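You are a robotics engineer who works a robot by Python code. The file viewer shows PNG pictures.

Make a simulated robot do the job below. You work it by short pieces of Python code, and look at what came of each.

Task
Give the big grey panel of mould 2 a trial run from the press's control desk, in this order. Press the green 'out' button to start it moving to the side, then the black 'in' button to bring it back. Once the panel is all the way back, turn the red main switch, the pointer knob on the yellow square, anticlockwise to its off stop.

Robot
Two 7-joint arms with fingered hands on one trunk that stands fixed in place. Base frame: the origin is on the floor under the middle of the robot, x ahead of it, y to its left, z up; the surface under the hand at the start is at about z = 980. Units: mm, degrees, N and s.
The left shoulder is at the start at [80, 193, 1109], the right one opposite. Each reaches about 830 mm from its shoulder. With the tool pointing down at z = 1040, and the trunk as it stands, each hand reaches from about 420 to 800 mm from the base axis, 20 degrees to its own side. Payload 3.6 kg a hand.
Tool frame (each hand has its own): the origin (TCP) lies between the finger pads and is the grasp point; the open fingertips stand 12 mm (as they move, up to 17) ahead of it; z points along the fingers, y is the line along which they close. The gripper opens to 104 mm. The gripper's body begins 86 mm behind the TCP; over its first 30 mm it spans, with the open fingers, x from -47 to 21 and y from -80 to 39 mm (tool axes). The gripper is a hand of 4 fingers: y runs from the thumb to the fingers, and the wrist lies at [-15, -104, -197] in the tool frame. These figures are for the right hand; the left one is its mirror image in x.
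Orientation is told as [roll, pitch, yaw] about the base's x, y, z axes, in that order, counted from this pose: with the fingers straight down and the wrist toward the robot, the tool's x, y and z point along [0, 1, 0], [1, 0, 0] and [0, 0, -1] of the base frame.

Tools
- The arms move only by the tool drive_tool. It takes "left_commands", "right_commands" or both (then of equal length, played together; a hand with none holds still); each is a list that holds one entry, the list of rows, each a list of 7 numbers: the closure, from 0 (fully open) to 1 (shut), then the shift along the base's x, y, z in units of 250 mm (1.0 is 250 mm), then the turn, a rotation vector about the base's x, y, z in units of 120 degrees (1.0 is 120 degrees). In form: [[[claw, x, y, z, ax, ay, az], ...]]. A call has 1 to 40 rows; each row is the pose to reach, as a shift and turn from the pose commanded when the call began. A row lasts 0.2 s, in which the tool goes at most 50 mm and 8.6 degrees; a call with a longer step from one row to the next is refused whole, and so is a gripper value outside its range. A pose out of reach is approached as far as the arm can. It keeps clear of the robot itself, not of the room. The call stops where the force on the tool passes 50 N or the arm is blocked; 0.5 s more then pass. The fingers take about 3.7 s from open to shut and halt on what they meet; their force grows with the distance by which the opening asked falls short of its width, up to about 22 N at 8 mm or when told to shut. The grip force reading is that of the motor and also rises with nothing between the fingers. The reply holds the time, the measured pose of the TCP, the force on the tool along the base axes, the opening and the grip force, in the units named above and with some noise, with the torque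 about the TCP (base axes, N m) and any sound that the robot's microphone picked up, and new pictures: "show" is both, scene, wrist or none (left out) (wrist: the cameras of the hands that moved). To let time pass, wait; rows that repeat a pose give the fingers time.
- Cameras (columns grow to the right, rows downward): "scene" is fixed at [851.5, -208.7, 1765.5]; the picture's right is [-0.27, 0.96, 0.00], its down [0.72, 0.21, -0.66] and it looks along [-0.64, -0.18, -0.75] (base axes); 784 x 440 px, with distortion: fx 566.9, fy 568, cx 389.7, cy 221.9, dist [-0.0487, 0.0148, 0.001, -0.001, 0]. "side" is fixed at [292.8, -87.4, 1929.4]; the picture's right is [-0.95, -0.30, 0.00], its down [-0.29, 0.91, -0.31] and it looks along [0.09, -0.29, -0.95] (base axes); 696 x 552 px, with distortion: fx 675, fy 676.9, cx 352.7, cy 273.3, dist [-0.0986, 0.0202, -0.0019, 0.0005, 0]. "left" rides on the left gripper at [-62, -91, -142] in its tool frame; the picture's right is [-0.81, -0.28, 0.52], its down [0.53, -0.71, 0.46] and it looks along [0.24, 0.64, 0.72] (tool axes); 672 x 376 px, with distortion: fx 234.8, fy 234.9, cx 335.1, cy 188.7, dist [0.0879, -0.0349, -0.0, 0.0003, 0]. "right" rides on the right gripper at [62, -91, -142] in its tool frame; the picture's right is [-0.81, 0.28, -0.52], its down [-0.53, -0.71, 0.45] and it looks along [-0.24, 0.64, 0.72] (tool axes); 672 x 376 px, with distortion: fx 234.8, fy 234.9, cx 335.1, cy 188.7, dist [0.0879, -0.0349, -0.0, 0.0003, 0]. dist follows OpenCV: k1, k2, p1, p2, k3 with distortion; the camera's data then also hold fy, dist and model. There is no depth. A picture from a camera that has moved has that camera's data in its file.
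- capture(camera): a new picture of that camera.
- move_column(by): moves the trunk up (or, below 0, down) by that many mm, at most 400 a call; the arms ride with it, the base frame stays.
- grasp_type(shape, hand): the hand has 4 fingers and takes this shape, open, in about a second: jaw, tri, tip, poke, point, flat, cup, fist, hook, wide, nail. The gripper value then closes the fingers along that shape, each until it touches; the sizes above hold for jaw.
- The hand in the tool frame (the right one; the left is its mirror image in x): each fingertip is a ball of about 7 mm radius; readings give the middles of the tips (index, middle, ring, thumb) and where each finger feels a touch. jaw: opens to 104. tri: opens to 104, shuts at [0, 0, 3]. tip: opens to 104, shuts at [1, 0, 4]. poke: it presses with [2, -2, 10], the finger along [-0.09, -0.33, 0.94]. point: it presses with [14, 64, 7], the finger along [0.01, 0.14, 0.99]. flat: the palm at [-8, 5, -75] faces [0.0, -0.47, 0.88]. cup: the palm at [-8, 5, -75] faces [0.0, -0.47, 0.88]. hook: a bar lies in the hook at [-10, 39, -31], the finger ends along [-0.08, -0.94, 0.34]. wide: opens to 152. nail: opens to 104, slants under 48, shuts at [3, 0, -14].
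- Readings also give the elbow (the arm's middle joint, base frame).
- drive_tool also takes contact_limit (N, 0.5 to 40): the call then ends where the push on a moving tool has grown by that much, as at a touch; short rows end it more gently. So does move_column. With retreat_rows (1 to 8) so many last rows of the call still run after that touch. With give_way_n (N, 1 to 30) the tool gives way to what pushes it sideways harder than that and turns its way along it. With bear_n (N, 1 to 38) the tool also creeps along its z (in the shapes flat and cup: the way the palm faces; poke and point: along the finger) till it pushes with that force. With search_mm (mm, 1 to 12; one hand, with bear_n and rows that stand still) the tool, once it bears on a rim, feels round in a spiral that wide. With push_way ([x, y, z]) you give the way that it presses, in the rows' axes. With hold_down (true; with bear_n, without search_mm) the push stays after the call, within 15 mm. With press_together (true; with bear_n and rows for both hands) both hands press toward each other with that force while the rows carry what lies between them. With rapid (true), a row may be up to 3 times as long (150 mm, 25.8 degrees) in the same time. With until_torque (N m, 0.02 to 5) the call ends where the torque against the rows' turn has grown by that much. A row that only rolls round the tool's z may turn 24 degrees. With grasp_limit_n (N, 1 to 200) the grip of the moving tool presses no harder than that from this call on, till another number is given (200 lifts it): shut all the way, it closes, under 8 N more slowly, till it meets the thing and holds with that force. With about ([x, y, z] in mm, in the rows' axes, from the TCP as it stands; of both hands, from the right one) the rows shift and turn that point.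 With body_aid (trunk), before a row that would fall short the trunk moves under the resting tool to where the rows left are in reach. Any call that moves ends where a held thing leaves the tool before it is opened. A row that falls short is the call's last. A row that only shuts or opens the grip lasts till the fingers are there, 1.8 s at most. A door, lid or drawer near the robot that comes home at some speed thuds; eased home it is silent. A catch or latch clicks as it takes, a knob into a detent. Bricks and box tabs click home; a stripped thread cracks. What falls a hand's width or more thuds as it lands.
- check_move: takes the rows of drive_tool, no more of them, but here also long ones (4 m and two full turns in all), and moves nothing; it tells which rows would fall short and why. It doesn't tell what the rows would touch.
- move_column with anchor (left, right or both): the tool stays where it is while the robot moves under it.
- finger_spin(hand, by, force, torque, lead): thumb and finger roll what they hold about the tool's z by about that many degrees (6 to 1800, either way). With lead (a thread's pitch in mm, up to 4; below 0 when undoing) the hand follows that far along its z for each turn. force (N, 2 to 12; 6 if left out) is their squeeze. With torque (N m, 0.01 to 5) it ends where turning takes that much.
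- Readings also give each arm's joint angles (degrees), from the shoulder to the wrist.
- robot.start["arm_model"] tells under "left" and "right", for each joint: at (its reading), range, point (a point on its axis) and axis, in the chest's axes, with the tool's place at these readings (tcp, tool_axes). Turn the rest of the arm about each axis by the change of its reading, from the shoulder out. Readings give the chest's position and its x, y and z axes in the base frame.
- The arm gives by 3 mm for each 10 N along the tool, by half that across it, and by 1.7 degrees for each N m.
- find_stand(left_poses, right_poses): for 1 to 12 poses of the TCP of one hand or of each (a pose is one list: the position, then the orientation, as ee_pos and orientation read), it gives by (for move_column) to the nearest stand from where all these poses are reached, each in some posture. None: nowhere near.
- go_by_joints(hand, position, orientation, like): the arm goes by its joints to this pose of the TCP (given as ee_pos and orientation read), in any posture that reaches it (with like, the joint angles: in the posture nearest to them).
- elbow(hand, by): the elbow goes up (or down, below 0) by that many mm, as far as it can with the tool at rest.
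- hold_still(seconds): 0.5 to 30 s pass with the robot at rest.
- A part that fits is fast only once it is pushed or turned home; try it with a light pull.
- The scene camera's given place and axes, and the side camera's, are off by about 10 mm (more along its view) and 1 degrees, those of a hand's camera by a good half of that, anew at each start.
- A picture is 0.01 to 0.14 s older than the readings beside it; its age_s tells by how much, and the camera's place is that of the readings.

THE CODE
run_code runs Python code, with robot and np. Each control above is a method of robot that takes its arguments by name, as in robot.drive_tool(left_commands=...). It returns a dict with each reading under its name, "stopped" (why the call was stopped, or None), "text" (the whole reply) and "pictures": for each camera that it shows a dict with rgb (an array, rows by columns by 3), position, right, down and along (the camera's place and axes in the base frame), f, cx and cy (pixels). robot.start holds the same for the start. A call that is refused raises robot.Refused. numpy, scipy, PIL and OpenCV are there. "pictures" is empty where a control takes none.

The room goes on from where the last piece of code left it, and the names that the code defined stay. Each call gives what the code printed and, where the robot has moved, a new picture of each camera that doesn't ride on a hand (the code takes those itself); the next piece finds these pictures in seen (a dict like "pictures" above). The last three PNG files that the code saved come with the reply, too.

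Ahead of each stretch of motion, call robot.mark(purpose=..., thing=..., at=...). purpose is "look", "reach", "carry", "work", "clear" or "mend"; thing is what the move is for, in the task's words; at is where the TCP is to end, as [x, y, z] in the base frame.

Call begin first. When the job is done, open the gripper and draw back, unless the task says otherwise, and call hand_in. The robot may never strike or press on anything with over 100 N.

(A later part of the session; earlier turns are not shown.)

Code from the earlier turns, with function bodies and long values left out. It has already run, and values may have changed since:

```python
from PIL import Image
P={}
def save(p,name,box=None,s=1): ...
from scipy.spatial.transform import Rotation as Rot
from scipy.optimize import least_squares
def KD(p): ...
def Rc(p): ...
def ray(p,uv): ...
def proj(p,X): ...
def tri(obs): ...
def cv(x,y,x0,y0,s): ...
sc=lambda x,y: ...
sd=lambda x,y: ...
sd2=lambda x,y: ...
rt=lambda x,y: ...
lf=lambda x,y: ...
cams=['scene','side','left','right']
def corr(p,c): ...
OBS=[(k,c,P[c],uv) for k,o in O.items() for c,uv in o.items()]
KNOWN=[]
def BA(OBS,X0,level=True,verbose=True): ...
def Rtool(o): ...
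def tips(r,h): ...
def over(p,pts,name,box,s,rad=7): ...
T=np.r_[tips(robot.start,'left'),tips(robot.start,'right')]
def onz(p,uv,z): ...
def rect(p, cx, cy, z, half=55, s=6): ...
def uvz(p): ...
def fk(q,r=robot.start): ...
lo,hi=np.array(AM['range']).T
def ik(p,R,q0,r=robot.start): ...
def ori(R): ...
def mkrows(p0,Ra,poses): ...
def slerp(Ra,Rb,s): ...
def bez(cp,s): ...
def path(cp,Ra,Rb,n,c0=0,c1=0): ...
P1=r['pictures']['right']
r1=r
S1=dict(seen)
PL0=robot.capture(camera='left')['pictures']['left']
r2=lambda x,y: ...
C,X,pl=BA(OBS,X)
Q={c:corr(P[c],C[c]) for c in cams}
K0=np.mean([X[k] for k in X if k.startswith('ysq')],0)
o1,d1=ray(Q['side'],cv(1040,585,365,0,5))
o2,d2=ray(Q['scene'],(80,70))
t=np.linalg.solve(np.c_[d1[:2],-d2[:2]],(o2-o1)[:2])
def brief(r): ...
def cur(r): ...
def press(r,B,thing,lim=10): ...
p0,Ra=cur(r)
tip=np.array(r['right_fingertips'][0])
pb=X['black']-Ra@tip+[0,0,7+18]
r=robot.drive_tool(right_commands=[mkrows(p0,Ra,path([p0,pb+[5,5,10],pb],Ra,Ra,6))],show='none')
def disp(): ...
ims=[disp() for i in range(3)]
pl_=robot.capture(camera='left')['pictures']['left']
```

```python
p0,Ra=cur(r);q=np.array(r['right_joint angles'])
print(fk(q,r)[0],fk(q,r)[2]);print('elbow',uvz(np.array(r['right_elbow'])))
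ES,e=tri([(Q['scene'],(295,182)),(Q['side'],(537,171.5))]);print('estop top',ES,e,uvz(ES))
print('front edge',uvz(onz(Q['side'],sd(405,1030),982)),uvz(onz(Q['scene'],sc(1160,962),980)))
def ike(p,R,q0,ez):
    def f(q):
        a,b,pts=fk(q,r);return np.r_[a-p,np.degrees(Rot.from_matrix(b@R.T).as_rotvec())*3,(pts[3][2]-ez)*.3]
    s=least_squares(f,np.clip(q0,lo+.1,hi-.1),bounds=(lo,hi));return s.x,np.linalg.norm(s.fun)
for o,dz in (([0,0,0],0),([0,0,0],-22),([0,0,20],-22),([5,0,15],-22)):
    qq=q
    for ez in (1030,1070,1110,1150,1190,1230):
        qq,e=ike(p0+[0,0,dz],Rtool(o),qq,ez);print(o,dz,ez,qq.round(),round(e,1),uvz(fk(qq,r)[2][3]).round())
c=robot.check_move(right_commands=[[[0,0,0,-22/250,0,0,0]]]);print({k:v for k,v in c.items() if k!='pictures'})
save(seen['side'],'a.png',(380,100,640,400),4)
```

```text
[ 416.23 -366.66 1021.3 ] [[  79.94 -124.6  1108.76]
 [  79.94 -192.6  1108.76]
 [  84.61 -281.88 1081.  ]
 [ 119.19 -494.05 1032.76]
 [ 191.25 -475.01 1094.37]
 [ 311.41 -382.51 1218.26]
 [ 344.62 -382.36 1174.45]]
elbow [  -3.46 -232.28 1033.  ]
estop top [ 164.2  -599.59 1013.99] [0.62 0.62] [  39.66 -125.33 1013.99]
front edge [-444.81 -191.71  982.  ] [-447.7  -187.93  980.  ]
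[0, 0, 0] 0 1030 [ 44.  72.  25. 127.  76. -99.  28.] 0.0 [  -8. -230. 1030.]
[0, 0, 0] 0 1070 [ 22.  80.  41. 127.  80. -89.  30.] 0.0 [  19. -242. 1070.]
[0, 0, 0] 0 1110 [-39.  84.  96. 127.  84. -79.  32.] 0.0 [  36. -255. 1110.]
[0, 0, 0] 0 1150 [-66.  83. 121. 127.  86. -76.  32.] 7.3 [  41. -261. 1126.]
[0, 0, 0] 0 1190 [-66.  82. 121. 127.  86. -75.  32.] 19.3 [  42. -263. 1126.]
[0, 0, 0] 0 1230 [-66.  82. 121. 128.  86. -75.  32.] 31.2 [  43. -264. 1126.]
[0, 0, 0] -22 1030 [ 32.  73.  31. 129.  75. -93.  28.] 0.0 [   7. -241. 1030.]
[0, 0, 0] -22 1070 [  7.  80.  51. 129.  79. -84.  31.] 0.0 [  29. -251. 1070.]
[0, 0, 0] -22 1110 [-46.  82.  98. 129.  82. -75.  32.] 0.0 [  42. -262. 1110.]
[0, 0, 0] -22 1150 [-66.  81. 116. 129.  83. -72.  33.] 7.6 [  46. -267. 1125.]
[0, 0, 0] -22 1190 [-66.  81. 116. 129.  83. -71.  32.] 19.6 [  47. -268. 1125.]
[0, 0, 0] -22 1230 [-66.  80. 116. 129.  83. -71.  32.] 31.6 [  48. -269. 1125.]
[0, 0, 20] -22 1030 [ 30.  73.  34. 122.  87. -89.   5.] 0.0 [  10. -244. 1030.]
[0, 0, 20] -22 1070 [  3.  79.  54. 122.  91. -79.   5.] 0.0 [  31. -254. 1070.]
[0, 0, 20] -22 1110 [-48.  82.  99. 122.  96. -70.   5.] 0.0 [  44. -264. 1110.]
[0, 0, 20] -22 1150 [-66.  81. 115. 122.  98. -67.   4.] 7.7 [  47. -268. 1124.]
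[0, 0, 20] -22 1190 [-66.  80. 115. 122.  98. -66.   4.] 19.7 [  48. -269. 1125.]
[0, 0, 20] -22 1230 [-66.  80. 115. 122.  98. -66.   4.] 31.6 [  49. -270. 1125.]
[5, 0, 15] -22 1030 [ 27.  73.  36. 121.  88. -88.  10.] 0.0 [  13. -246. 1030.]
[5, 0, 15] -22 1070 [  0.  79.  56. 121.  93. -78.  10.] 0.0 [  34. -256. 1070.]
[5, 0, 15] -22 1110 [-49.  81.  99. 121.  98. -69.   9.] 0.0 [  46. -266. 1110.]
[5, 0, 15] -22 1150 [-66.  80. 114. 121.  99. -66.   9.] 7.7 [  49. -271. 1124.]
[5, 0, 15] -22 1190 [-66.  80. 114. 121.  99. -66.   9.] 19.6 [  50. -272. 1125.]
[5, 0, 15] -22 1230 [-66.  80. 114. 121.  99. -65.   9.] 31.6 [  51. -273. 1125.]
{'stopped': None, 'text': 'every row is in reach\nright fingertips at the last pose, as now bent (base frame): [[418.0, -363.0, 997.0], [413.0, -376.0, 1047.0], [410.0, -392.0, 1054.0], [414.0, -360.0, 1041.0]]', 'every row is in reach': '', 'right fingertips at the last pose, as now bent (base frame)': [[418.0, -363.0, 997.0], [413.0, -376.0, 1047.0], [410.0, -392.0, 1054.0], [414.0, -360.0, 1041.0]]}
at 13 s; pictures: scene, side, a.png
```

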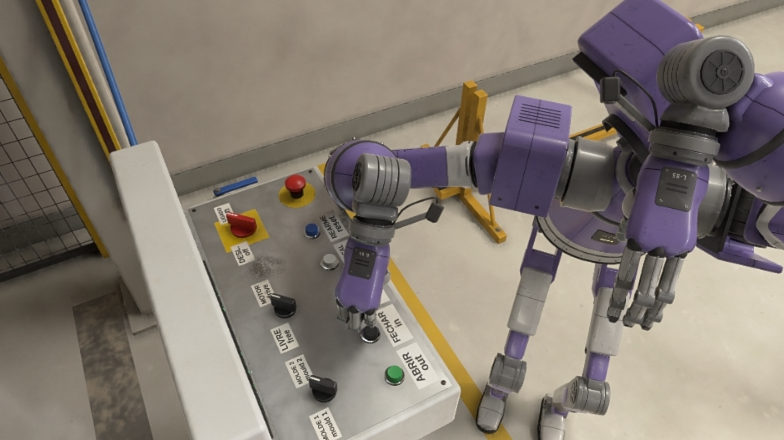

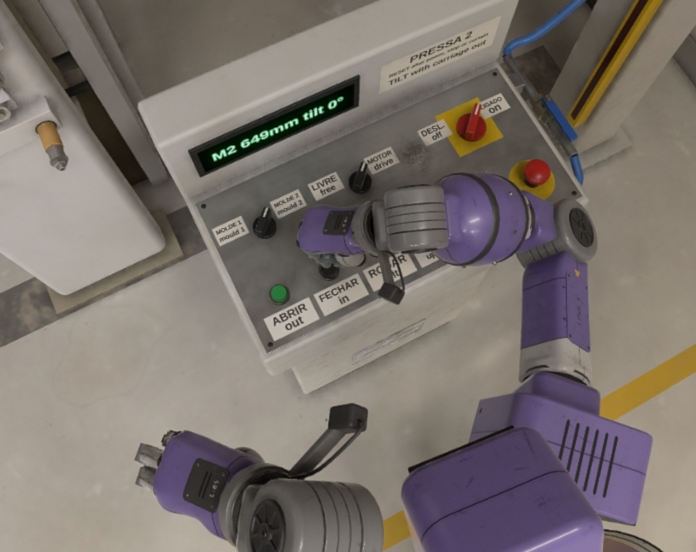

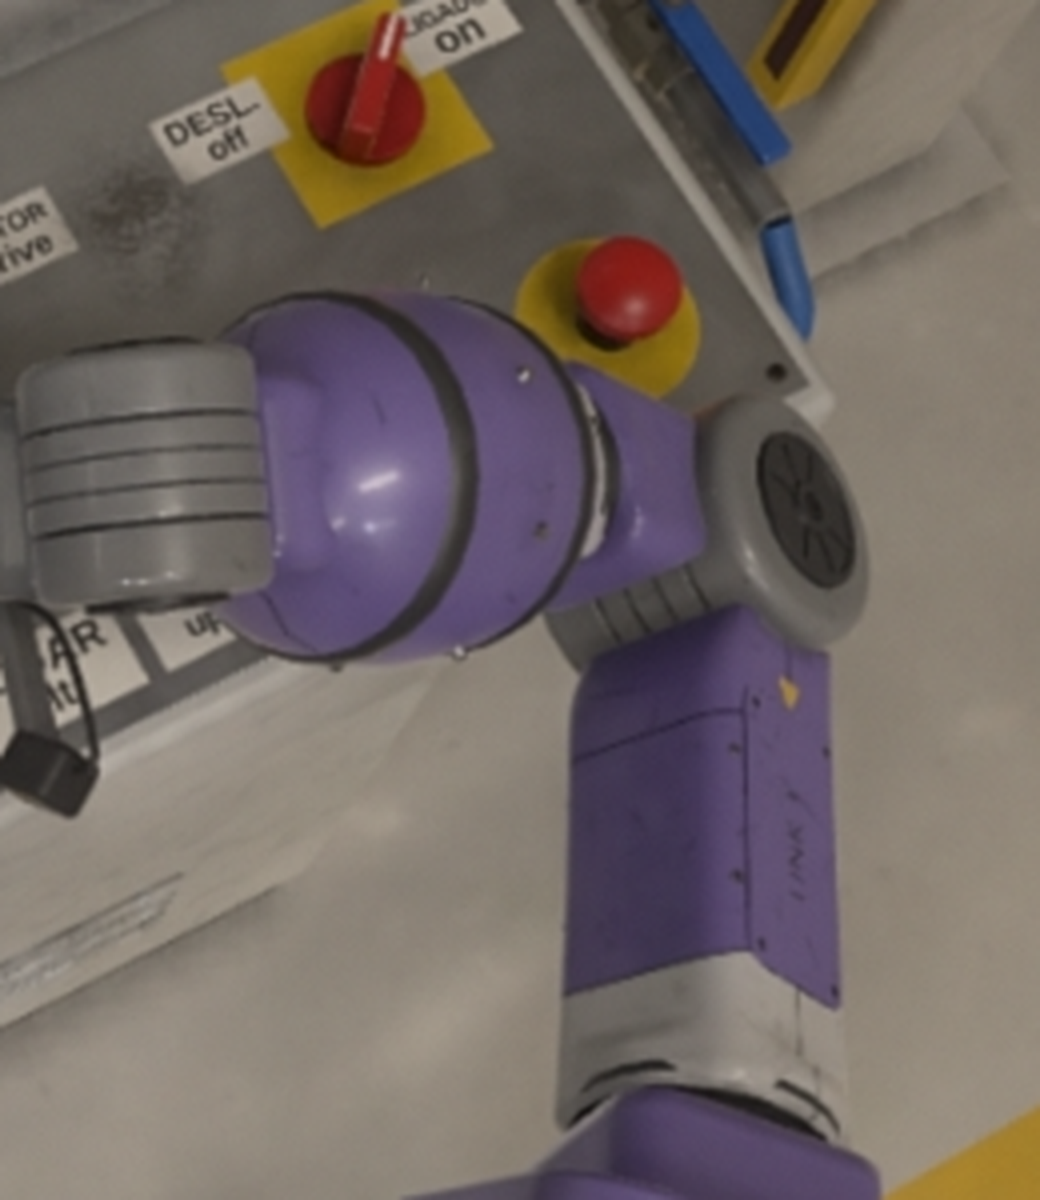

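```python
robot.mark(purpose='reach',thing="black 'in' button",at=[float(v) for v in p0])
r=robot.elbow(hand='right',by=50);brief(r)
print(uvz(np.array(r['right_elbow'])),tips(r,'right')[0])
```

```text
time_s: 14.1
right_ee_pos: [416.8, -367.4, 1021.8]
right_orientation: [0.1, 0.0, 0.1]
right_contact_force: [0.2, -0.5, 0.9]
right_moment: [-0.03, -0.01, 0.0]
right_width: 0.0
right_finger_force: 0.0
right_shape: poke
right_fingertips: [[3.5, 0.8, 2.8], [-9.5, -4.2, -47.0], [-24.6, -6.8, -54.6], [6.2, -3.3, -40.6]]
right_joint angles: [12.6, 81.4, 48.9, 127.3, 81.5, -86.5, 30.7]
right_elbow: [89.9, -504.6, 1078.4]
--
[  24.17 -244.93 1078.4 ] [ 417.59 -363.89 1019.01]
at 14 s; pictures: scene, side
```

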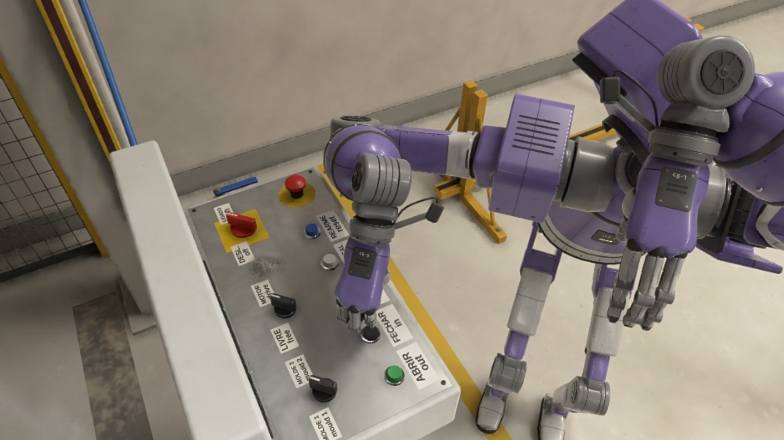

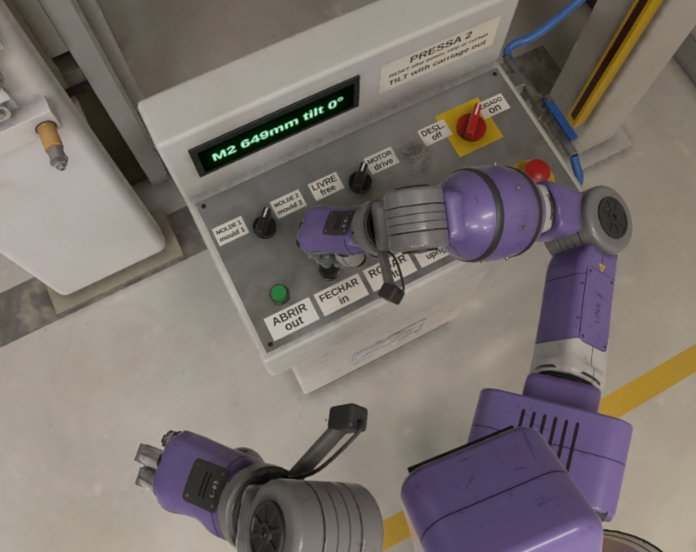

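```python
r=press(r,X['black'],"black 'in' button")
p0,Ra=cur(r)
robot.mark(purpose='clear',thing="black 'in' button",at=[float(p0[0]),float(p0[1]-15),float(p0[2]+85)])
r=robot.drive_tool(right_commands=[[[0,0,y/250,d/250,0,0,0] for y,d in ((0,8),(-1,28),(-6,55),(-12,76),(-15,85))]],show='none');brief(r)
pl_=robot.capture(camera='left')['pictures']['left'];save(pl_,'c.png',None,2)
```

```text
contact at [ 413.94 -367.62 1004.55]
time_s: 17.0
right_ee_pos: [414.5, -365.5, 1001.3]
right_orientation: [0.2, -0.6, 0.1]
right_contact_force: [-0.6, 0.0, 3.7]
right_moment: [0.0, -0.02, -0.02]
right_width: 0.0
right_finger_force: 0.1
right_shape: poke
right_fingertips: [[1.9, -0.3, 3.0], [-9.5, -4.2, -47.0], [-24.6, -6.8, -54.6], [6.2, -3.3, -40.6]]
right_touch: [[4.9, 4.0, 10.3], -, -, -]
right_joint angles: [11.7, 77.7, 47.6, 129.6, 78.1, -85.5, 30.2]
right_elbow: [82.6, -500.7, 1058.5]
right joints allow a turn about the tool's z of: [150.0, -200.0]
heard: click
stopped in row 11 (right hand): the force on the tool changed by as much as was asked; the commanded pose now lies on the row's line, as far along as the tool got
--
time_s: 18.7
right_ee_pos: [414.3, -381.4, 1085.0]
right_orientation: [0.1, -0.1, 0.2]
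right_contact_force: [-0.2, -0.2, -0.3]
right_moment: [0.0, 0.0, 0.0]
right_width: 0.0
right_finger_force: 0.1
right_shape: poke
right_fingertips: [[1.4, 1.4, 2.8], [-9.5, -4.2, -47.0], [-24.6, -6.8, -54.6], [6.2, -3.3, -40.6]]
right_joint angles: [18.2, 87.6, 52.2, 119.7, 89.4, -91.7, 27.7]
right_elbow: [100.6, -505.4, 1113.0]
right joints allow a turn about the tool's z of: [160.0, -170.0]
--
at 19 s; pictures: scene, side, c.png
```

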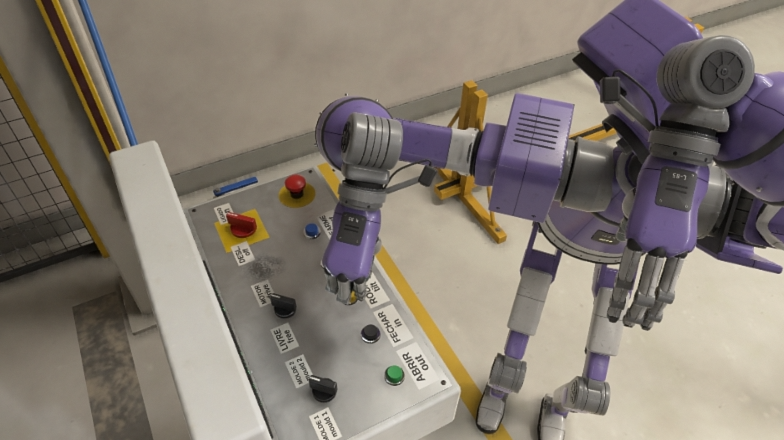

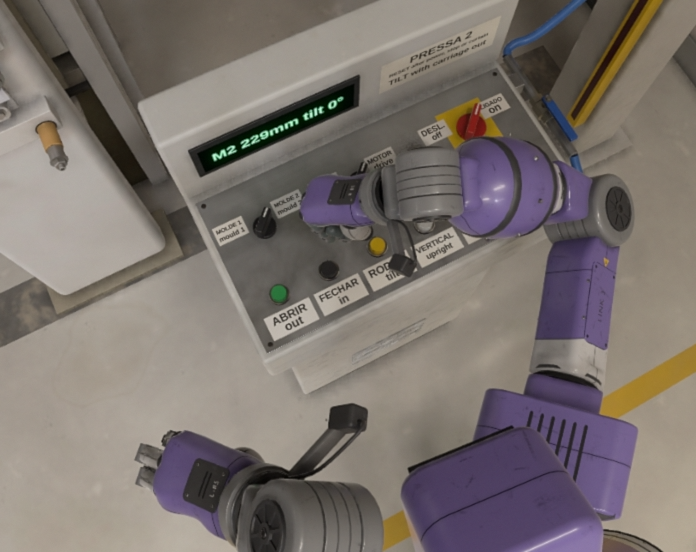

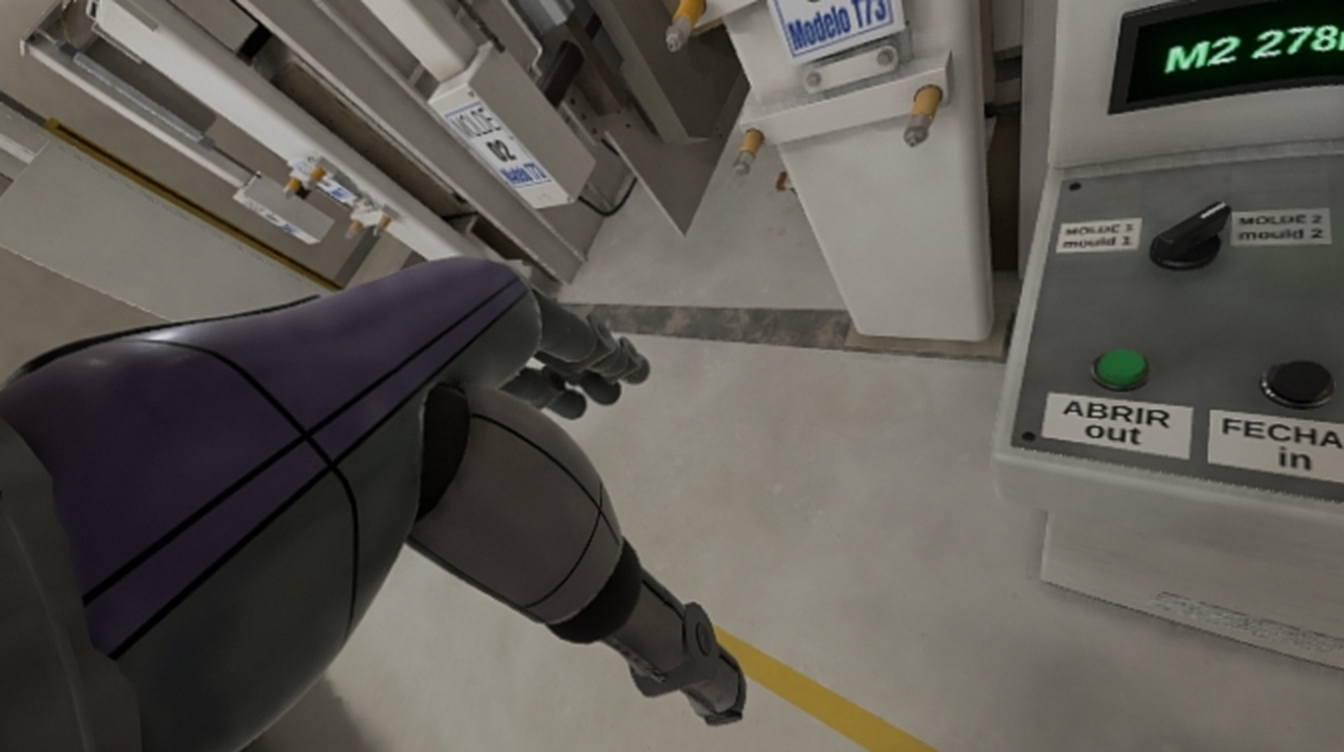

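```python
PS=robot.capture(camera='side')['pictures']['side']
PL1=robot.capture(camera='left')['pictures']['left']
save(np.vstack([PL0['rgb'][:200],PL1['rgb'][:200]]),'b.png',None,2)
Q2={c:corr(S1[c],C[c]) for c in('scene','side')}
im=np.vstack([np.hstack([rect(Q2[c],277.7,-653.5,z,40,6) for z in (984,991,1015)]) for c in('scene','side')])
Image.fromarray(im).save('a.png')
KN=np.array([277.7,-653.5,1005.])
def Rz(a): return Rot.from_euler('z',a,degrees=True).as_matrix()
Rk=Rtool([0,0,-145])@Rot.from_euler('y',10,degrees=True).as_matrix();print(ori(Rk),Rk)
q0=np.array(r['right_joint angles'])
for dz in (7,75):
    pk=KN+[0,0,dz]
    q1,e=ik(pk,Rk,np.array([35,120,-15,88,97,-89,130.]),r);print(q1.round(),e,uvz(fk(q1,r)[2][3]),'cam',uvz(pk+Rk@[62,-91,-142]))
for s in np.linspace(0,1,11):
    qq=q0+(q1-q0)*s;p,R,pts=fk(qq,r)
    print(round(s,1),'tcp',uvz(p).round(),'fing',uvz(p+R@[0,65,10]).round(),'thumb',uvz(p+R@[0,-65,10]).round(),'cam',uvz(p+R@[62,-91,-142]).round(),'elb',uvz(pts[3]).round())
qq=q1
for a in (0,30,60,90,110):
    qq,e=ik(KN+[0,0,7],Rz(a)@Rk,qq,r);print(a,qq.round(),round(e,1),uvz(fk(qq,r)[2][3]).round())
```

```text
[  10.    0. -145.] [[ 0.56 -0.82  0.1 ]
 [-0.81 -0.57 -0.14]
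 [ 0.17  0.   -0.98]]
[ 42. 127. -33.  94.  93. -89. 138.] 0.0058703816310796105 [  -2.98 -291.87 1282.52] cam [ -84.53   45.6  1162.61]
[ 43. 130. -27.  88.  95. -97. 130.] 0.00285104304927933 [  -7.58 -304.24 1298.84] cam [ -84.53   45.6  1230.61]
0.0 tcp [-291. -101. 1084.] fing [-336.  -55. 1074.] thumb [-245. -147. 1074.] cam [-270. -209. 1226.] elb [  18. -237. 1112.]
0.1 tcp [-294.  -96. 1070.] fing [-330.  -44. 1053.] thumb [-256. -150. 1067.] cam [-295. -188. 1224.] elb [  12. -234. 1133.]
0.2 tcp [-290.  -87. 1057.] fing [-316.  -31. 1033.] thumb [-265. -148. 1060.] cam [-314. -162. 1218.] elb [   7. -232. 1153.]
0.3 tcp [-280.  -76. 1045.] fing [-292.  -18. 1017.] thumb [-269. -141. 1054.] cam [-325. -132. 1210.] elb [   2. -233. 1173.]
0.4 tcp [-263.  -63. 1036.] fing [-259.   -5. 1006.] thumb [-268. -127. 1047.] cam [-326.  -99. 1200.] elb [  -1. -237. 1193.]
0.5 tcp [-239.  -48. 1030.] fing [-219.    7. 1000.] thumb [-260. -109. 1041.] cam [-316.  -64. 1191.] elb [  -4. -243. 1213.]
0.6 tcp [-206.  -32. 1028.] fing [-170.   16. 1000.] thumb [-243.  -85. 1037.] cam [-293.  -30. 1185.] elb [  -6. -251. 1232.]
0.7 tcp [-165.  -18. 1032.] fing [-116.   20. 1008.] thumb [-216.  -59. 1036.] cam [-256.    2. 1185.] elb [  -8. -261. 1250.]
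0.8 tcp [-117.   -7. 1041.] fing [ -58.   16. 1023.] thumb [-177.  -32. 1040.] cam [-208.   27. 1192.] elb [  -8. -273. 1267.]
0.9 tcp [ -62.   -3. 1058.] fing [   2.    5. 1044.] thumb [-127.   -9. 1051.] cam [-150.   43. 1207.] elb [  -8. -288. 1284.]
1.0 tcp [  -2.   -7. 1080.] fing [  63.  -17. 1070.] thumb [ -65.    7. 1070.] cam [ -85.   46. 1231.] elb [  -8. -304. 1299.]
0 [ 43. 125. -32.  94.  92. -91. 138.] 0.0 [   2. -291. 1277.]
30 [ 57. 131. -46. 106.  83. -72. 117.] 0.0 [  30. -341. 1287.]
60 [ 71. 135. -57. 108.  83. -53.  85.] 0.0 [  59. -384. 1274.]
90 [ 89. 131. -65. 101.  98. -49.  38.] 0.0 [  93. -400. 1219.]
110 [100. 126. -68.  92. 110. -56.   5.] 0.0 [ 103. -387. 1177.]
at 22 s; pictures: b.png, a.png
```

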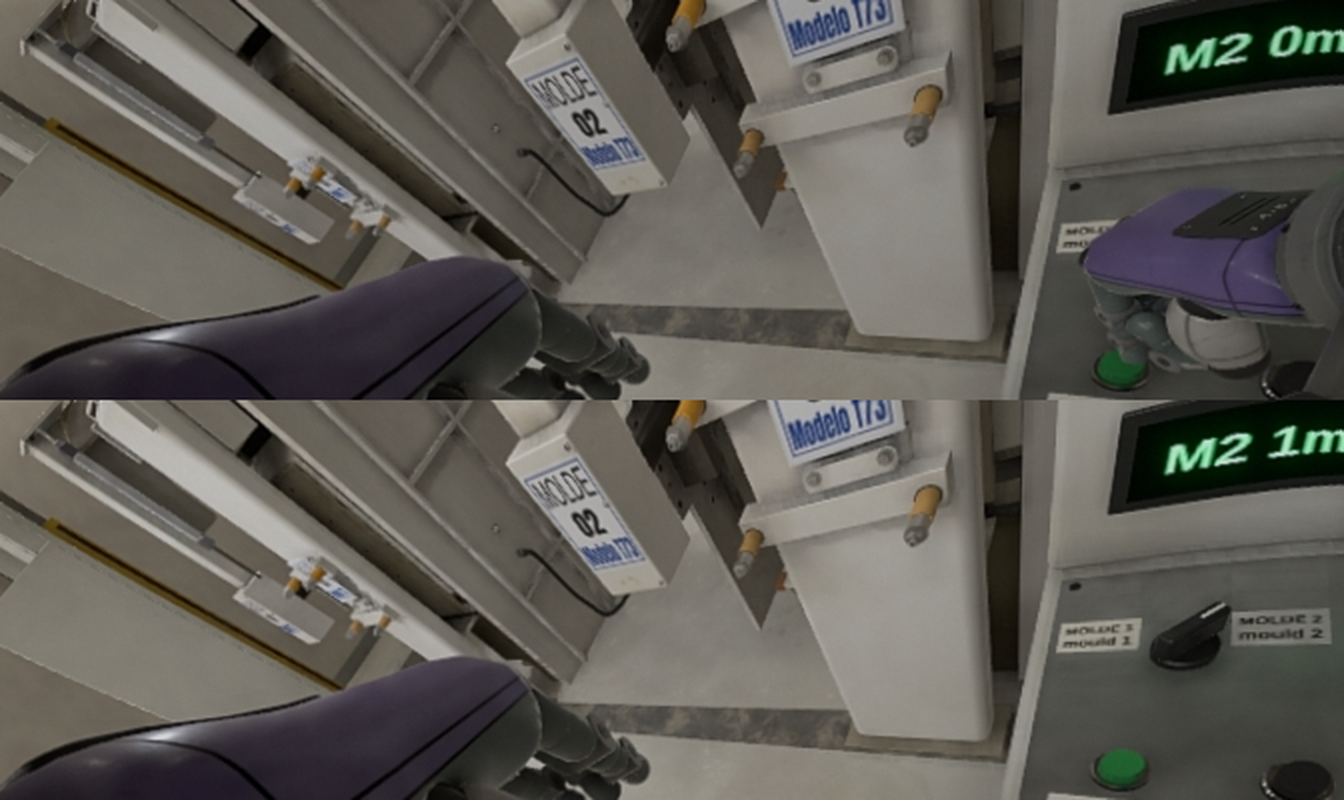

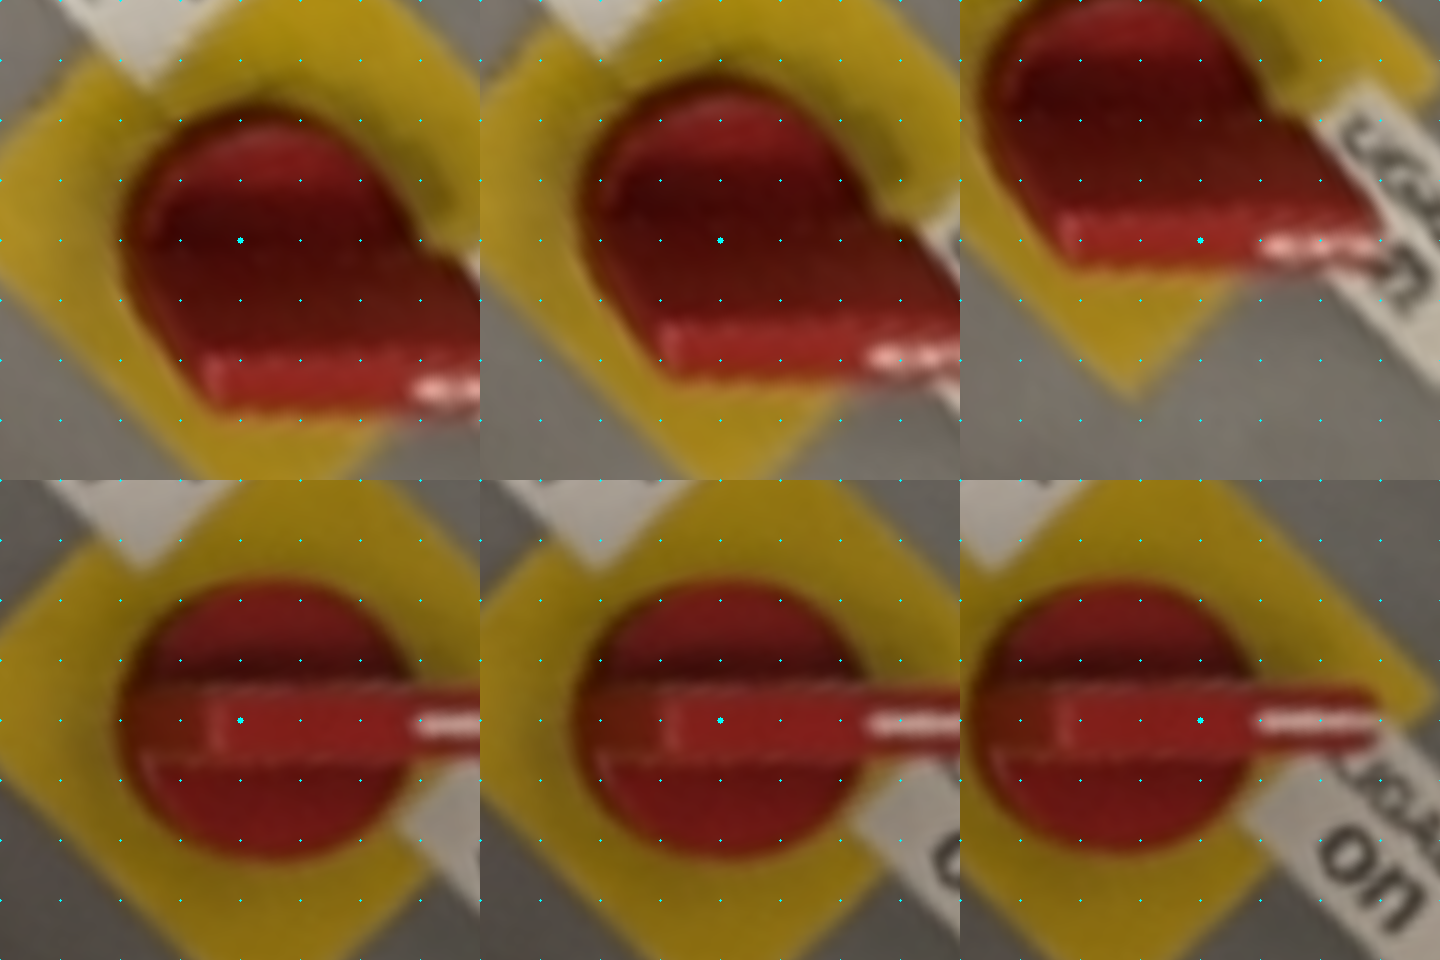

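```python
KN=np.array([277.8,-654.3,1005.])
p0,Ra=cur(r);pk=KN+[0,0,7]-Rk[:,2]*42
cp=[p0,p0+[-45,-70,90],pk+[-15,50,130],pk]
poses=path(cp,Ra,Rk,27,0,0.52)
qq=q0.copy()
for i,(c,p,R) in enumerate(poses):
    qq,e=ik(p,R,qq,r)
    if i%2==0:
        ql=qq;low=None
        for ez in range(int(fk(qq,r)[2][3][2]),960,-25):
            q2,e2=ike(p,R,ql,ez)
            if e2>1:break
            ql=q2
        print(i,qq.round(),'tcp',uvz(p).round(),'cam',uvz(p+R@[62,-91,-142]).round(),'elb',uvz(fk(qq,r)[2][3]).round(),'lowest',uvz(fk(ql,r)[2][3]).round())
print(robot.check_move(right_commands=[mkrows(p0,Ra,poses)])['text'])
```

```text
0 [ 18.  88.  52. 119.  89. -92.  28.] tcp [-290. -100. 1086.] cam [-271. -209. 1228.] elb [  17. -237. 1114.] lowest [ -54. -198. 1039.]
2 [ 19.  88.  53. 120.  88. -94.  32.] tcp [-283.  -99. 1094.] cam [-271. -209. 1235.] elb [  18. -238. 1115.] lowest [ -26. -208. 1064.]
4 [ 21.  88.  55. 120.  85. -99.  38.] tcp [-267.  -96. 1107.] cam [-269. -207. 1248.] elb [  18. -238. 1116.] lowest [ -29. -206. 1067.]
6 [  22.   88.   57.  120.   81. -106.   46.] tcp [-243.  -91. 1123.] cam [-265. -202. 1263.] elb [  19. -239. 1118.] lowest [  -4. -220. 1093.]
8 [  -9.   88.   91.  119.   77. -113.   53.] tcp [-212.  -85. 1138.] cam [-256. -190. 1277.] elb [  23. -242. 1123.] lowest [  22. -241. 1122.]
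10 [ -64.   83.  145.  119.   75. -113.   62.] tcp [-175.  -78. 1148.] cam [-242. -169. 1288.] elb [  45. -266. 1133.] lowest [  45. -266. 1133.]
12 [ -64.   77.  143.  119.   71. -113.   70.] tcp [-136.  -70. 1152.] cam [-222. -141. 1292.] elb [  63. -290. 1136.] lowest [  63. -290. 1136.]
14 [ -64.   72.  139.  118.   67. -113.   79.] tcp [ -97.  -60. 1148.] cam [-197. -107. 1290.] elb [  76. -310. 1137.] lowest [  76. -310. 1137.]
16 [ -64.   69.  134.  116.   64. -113.   88.] tcp [ -63.  -50. 1136.] cam [-169.  -71. 1280.] elb [  84. -323. 1137.] lowest [  84. -323. 1137.]
18 [ -64.   68.  129.  113.   61. -113.   99.] tcp [ -37.  -39. 1118.] cam [-142.  -35. 1264.] elb [  87. -329. 1136.] lowest [  87. -329. 1136.]
20 [ -64.   68.  124.  110.   60. -113.  108.] tcp [ -19.  -30. 1096.] cam [-118.   -5. 1244.] elb [  86. -328. 1134.] lowest [  86. -328. 1134.]
22 [ -64.   69.  120.  107.   59. -113.  117.] tcp [  -9.  -21. 1075.] cam [-100.   19. 1224.] elb [  84. -323. 1131.] lowest [  84. -323. 1131.]
24 [ -64.   70.  117.  105.   60. -113.  123.] tcp [  -4.  -15. 1059.] cam [ -89.   34. 1210.] elb [  81. -317. 1129.] lowest [  81. -317. 1129.]
26 [ -64.   70.  116.  104.   60. -113.  125.] tcp [  -2.  -13. 1053.] cam [ -85.   39. 1204.] elb [  80. -315. 1129.] lowest [  80. -315. 1129.]
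right hand would fall short: row 11, 12, 13, 14, 15, 16, 17, 18, 19, 20, 21, 22, 23, 24, 25, 26, 27 (row 11: joint 1, 3, 6 at its end (1 is at the shoulder); short by 10.0 mm and 4.0 degrees; another posture of the arm reaches the last pose; with body_aid the robot looks for a place from which the rows are in reach)
right fingertips at the last pose, as now bent (base frame): [[274.0, -651.0, 1050.0], [267.0, -632.0, 1097.0], [259.0, -617.0, 1102.0], [275.0, -646.0, 1094.0]]
at 22 s; pictures: scene, side
```

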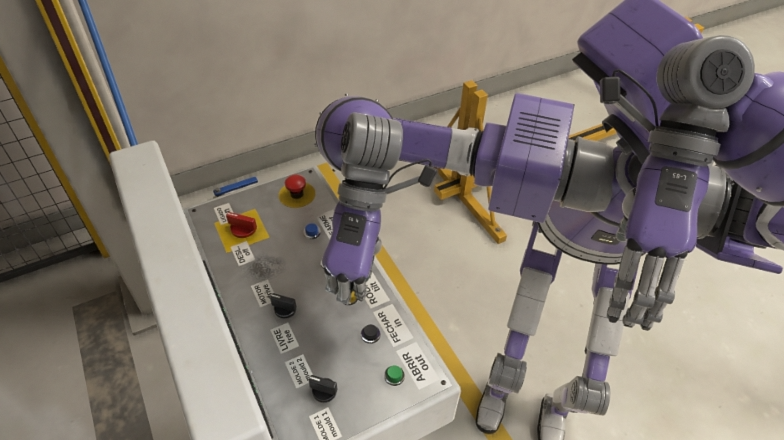

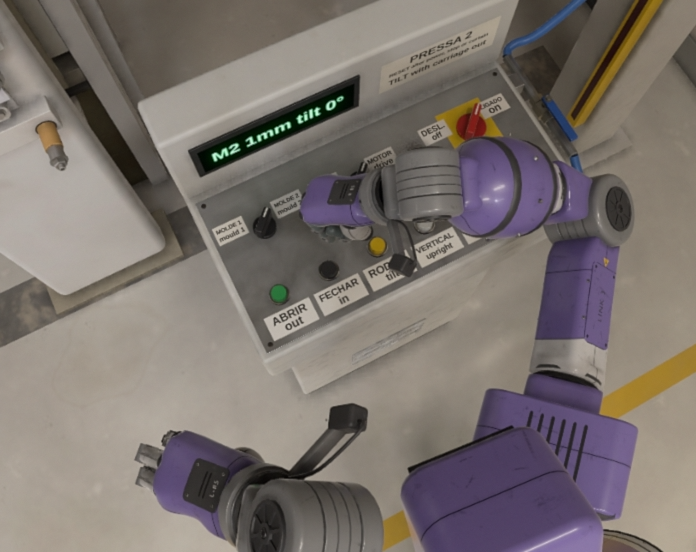

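```python
for pm,s in (([345,-520,1140],.4),([325,-560,1145],.5),([300,-610,1150],.7)):
    pm=np.array(pm,float);Rm=slerp(Ra,Rk,s)
    qm,e=ik(pm,Rm,np.array([42,128,-15,110,90,-85,90.]),r);print(pm,ori(Rm),qm.round(),e)
    for t in np.linspace(0,1,6):
        qq=q0+(qm-q0)*t;p,R,pts=fk(qq,r)
        print('  ',round(t,1),'tcp',uvz(p).round(),'cam',uvz(p+R@[62,-91,-142]).round(),'elb',uvz(pts[3]).round())
```

```text
[ 345. -520. 1140.] [  3.78  -3.53 -57.85] [ 72. 131. -23. 114.  93. -76.  66.] 0.009716214864625834
   0.0 tcp [-291. -101. 1084.] cam [-270. -209. 1226.] elb [  18. -237. 1112.]
   0.2 tcp [-307.  -99. 1093.] cam [-302. -209. 1236.] elb [  10. -236. 1157.]
   0.4 tcp [-301.  -90. 1103.] cam [-317. -201. 1243.] elb [  11. -251. 1201.]
   0.6 tcp [-271.  -75. 1115.] cam [-310. -183. 1253.] elb [  21. -280. 1238.]
   0.8 tcp [-218.  -59. 1129.] cam [-278. -159. 1265.] elb [  37. -323. 1263.]
   1.0 tcp [-144.  -52. 1140.] cam [-218. -138. 1280.] elb [  56. -375. 1274.]
[ 325. -560. 1145.] [  5.09  -3.69 -72.4 ] [ 70. 134. -26. 110.  91. -78.  74.] 0.007812616275948411
   0.0 tcp [-291. -101. 1084.] cam [-270. -209. 1226.] elb [  18. -237. 1112.]
   0.2 tcp [-305.  -95. 1090.] cam [-305. -203. 1235.] elb [   9. -236. 1160.]
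   0.4 tcp [-294.  -81. 1099.] cam [-320. -187. 1241.] elb [   9. -251. 1206.]
   0.6 tcp [-256.  -61. 1111.] cam [-310. -160. 1251.] elb [  17. -282. 1245.]
   0.8 tcp [-191.  -43. 1129.] cam [-268. -129. 1267.] elb [  32. -327. 1274.]
   1.0 tcp [-101.  -39. 1145.] cam [-192. -104. 1286.] elb [  50. -382. 1287.]
[ 300. -610. 1150.] [   7.6    -3.01 -101.5 ] [ 60. 136. -25. 101.  90. -86.  95.] 0.0033083019170446503
   0.0 tcp [-291. -101. 1084.] cam [-270. -209. 1226.] elb [  18. -237. 1112.]
   0.2 tcp [-298.  -90. 1081.] cam [-310. -188. 1231.] elb [   8. -235. 1161.]
   0.4 tcp [-279.  -69. 1084.] cam [-326. -154. 1234.] elb [   4. -248. 1209.]
   0.6 tcp [-231.  -42. 1095.] cam [-310. -110. 1242.] elb [   6. -275. 1252.]
   0.8 tcp [-154.  -21. 1119.] cam [-253.  -65. 1262.] elb [  14. -315. 1286.]
   1.0 tcp [ -48.  -21. 1150.] cam [-154.  -39. 1294.] elb [  24. -367. 1309.]
at 22 s; pictures: none, as the robot has not moved
```

```python
pm=np.array([320,-555,1140.]);Rm=slerp(Ra,Rk,.5)
qm,e=ik(pm,Rm,np.array([42,128,-15,110,90,-85,90.]),r)
robot.mark(purpose='reach',thing="red main switch",at=[float(v) for v in KN+[0,0,7]])
r=robot.go_by_joints(hand='right',position=[float(v) for v in pm],orientation=[float(v) for v in ori(Rm)],like=[float(v) for v in qm]);brief(r)
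if not r['stopped']:
    r=robot.grasp_type(shape='tip',hand='right');brief(r)
    p0,Ra=cur(r)
    rows=mkrows(p0,Ra,path([p0,pk+[0,15,70],pk],Ra,Rk,14,0,0.5))
    c=robot.check_move(right_commands=[rows]);print(c['text'])
    if c['text'].startswith('every row') and r['right_elbow'][2]>1200:
        r=robot.drive_tool(right_commands=[rows],show='wrist');brief(r)
        P2=r['pictures']['right'];print(tips(r,'right'))
        over(corr(P2,C['right']),list(tips(r,'right'))+[KN+[0,0,10]],'a.png',(0,0,672,376),2)
```

```text
time_s: 24.9
right_ee_pos: [320.8, -555.0, 1140.6]
right_orientation: [5.1, -3.4, -72.2]
right_contact_force: [-0.3, -0.4, -0.1]
right_moment: [0.01, 0.0, 0.01]
right_width: 0.0
right_finger_force: 0.0
right_shape: poke
right_fingertips: [[1.4, 1.4, 2.8], [-9.5, -4.2, -47.0], [-24.6, -6.8, -54.6], [6.2, -3.3, -40.6]]
right_joint angles: [71.7, 134.2, -27.0, 112.3, 91.1, -77.9, 75.1]
right_elbow: [-32.6, -424.7, 1285.8]
--
time_s: 25.8
right_ee_pos: [321.1, -554.8, 1140.3]
right_orientation: [4.9, -3.5, -72.1]
right_contact_force: [0.6, -0.3, -0.7]
right_moment: [0.01, 0.01, -0.03]
right_width: 96.6
right_finger_force: 0.0
right_shape: tip
right_fingertips: [[-0.1, 56.1, 3.9], [-9.5, -4.2, -47.0], [-24.6, -6.8, -54.6], [0.0, -55.6, 2.8]]
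right_joint angles: [71.5, 134.1, -26.9, 112.3, 91.0, -77.9, 75.1]
right_elbow: [-31.2, -424.3, 1284.5]
--
every row is in reach
right fingertips at the last pose, as now bent (base frame): [[226.0, -681.0, 1050.0], [266.0, -632.0, 1098.0], [259.0, -616.0, 1103.0], [321.0, -615.0, 1051.0]]
time_s: 29.6
right_ee_pos: [272.8, -647.9, 1053.3]
right_orientation: [9.9, -0.1, -145.5]
right_contact_force: [-1.2, 0.2, 0.6]
right_moment: [-0.03, -0.01, 0.0]
right_width: 51.3
right_finger_force: 0.1
right_shape: tip
right_fingertips: [[0.2, 31.8, 4.1], [-7.9, -4.1, -48.2], [-24.6, -5.9, -55.0], [0.1, -32.9, 3.3]]
right_joint angles: [48.9, 124.2, -28.6, 92.7, 89.2, -100.2, 134.9]
right_elbow: [60.6, -459.2, 1270.4]
right joints allow a turn about the tool's z of: [80.0, -210.0]
--
[[ 247.1  -666.66 1049.35]
 [ 267.14 -632.29 1099.42]
 [ 258.65 -616.74 1103.24]
 [ 300.29 -629.82 1050.01]]
at 30 s; pictures: scene, side, a.png
```

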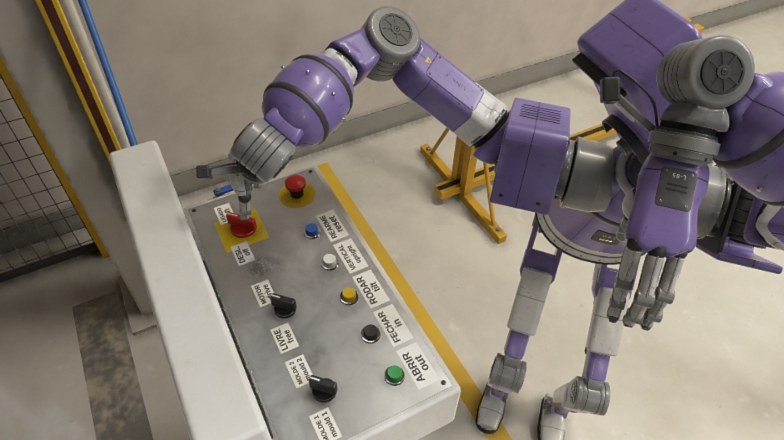

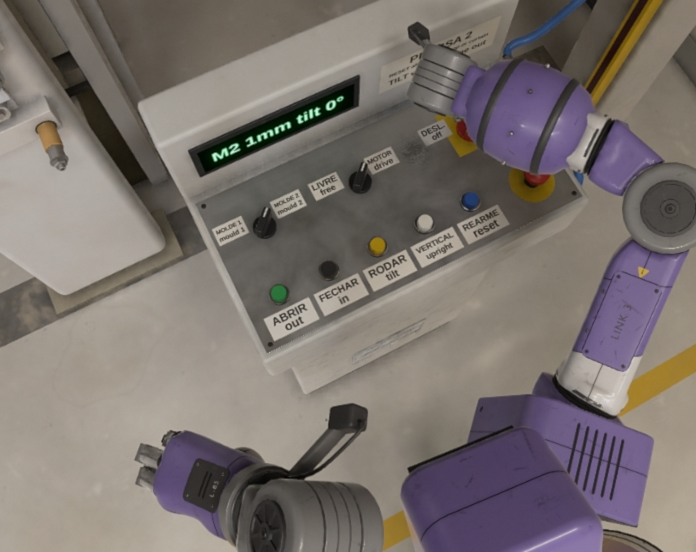

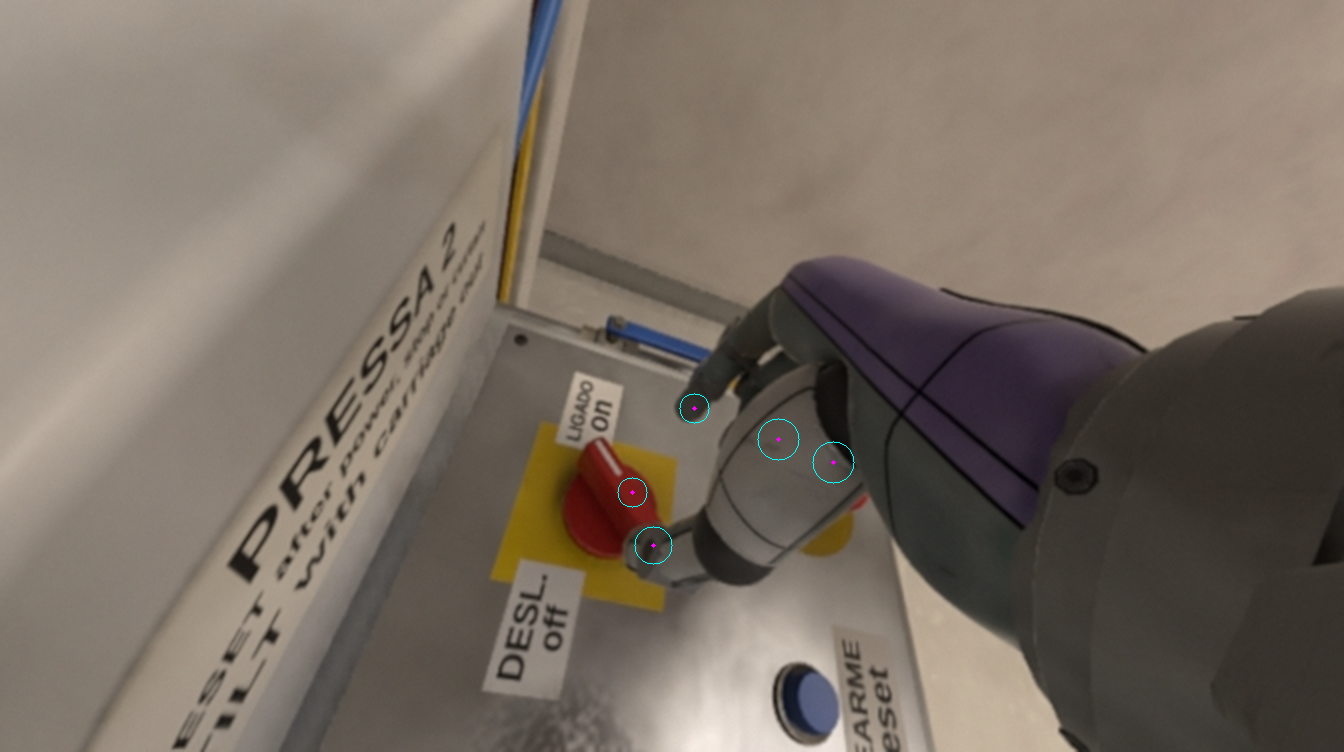

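```python
Q3=corr(P2,C['right'])
over(Q3,[X[k] for k in X]+[KN+[0,0,10]]+[np.array([KN[0]+23.7*np.cos(a),KN[1]+23.7*np.sin(a),990]) for a in np.arange(0,6.28,.35)],'a.png',(230,160,460,376),5,rad=1)
Image.fromarray(np.hstack([rect(Q3,KN[0],KN[1],z,40,6) for z in (984,991,1015)])).save('b.png')
```

```text
at 30 s; pictures: a.png, b.png
```

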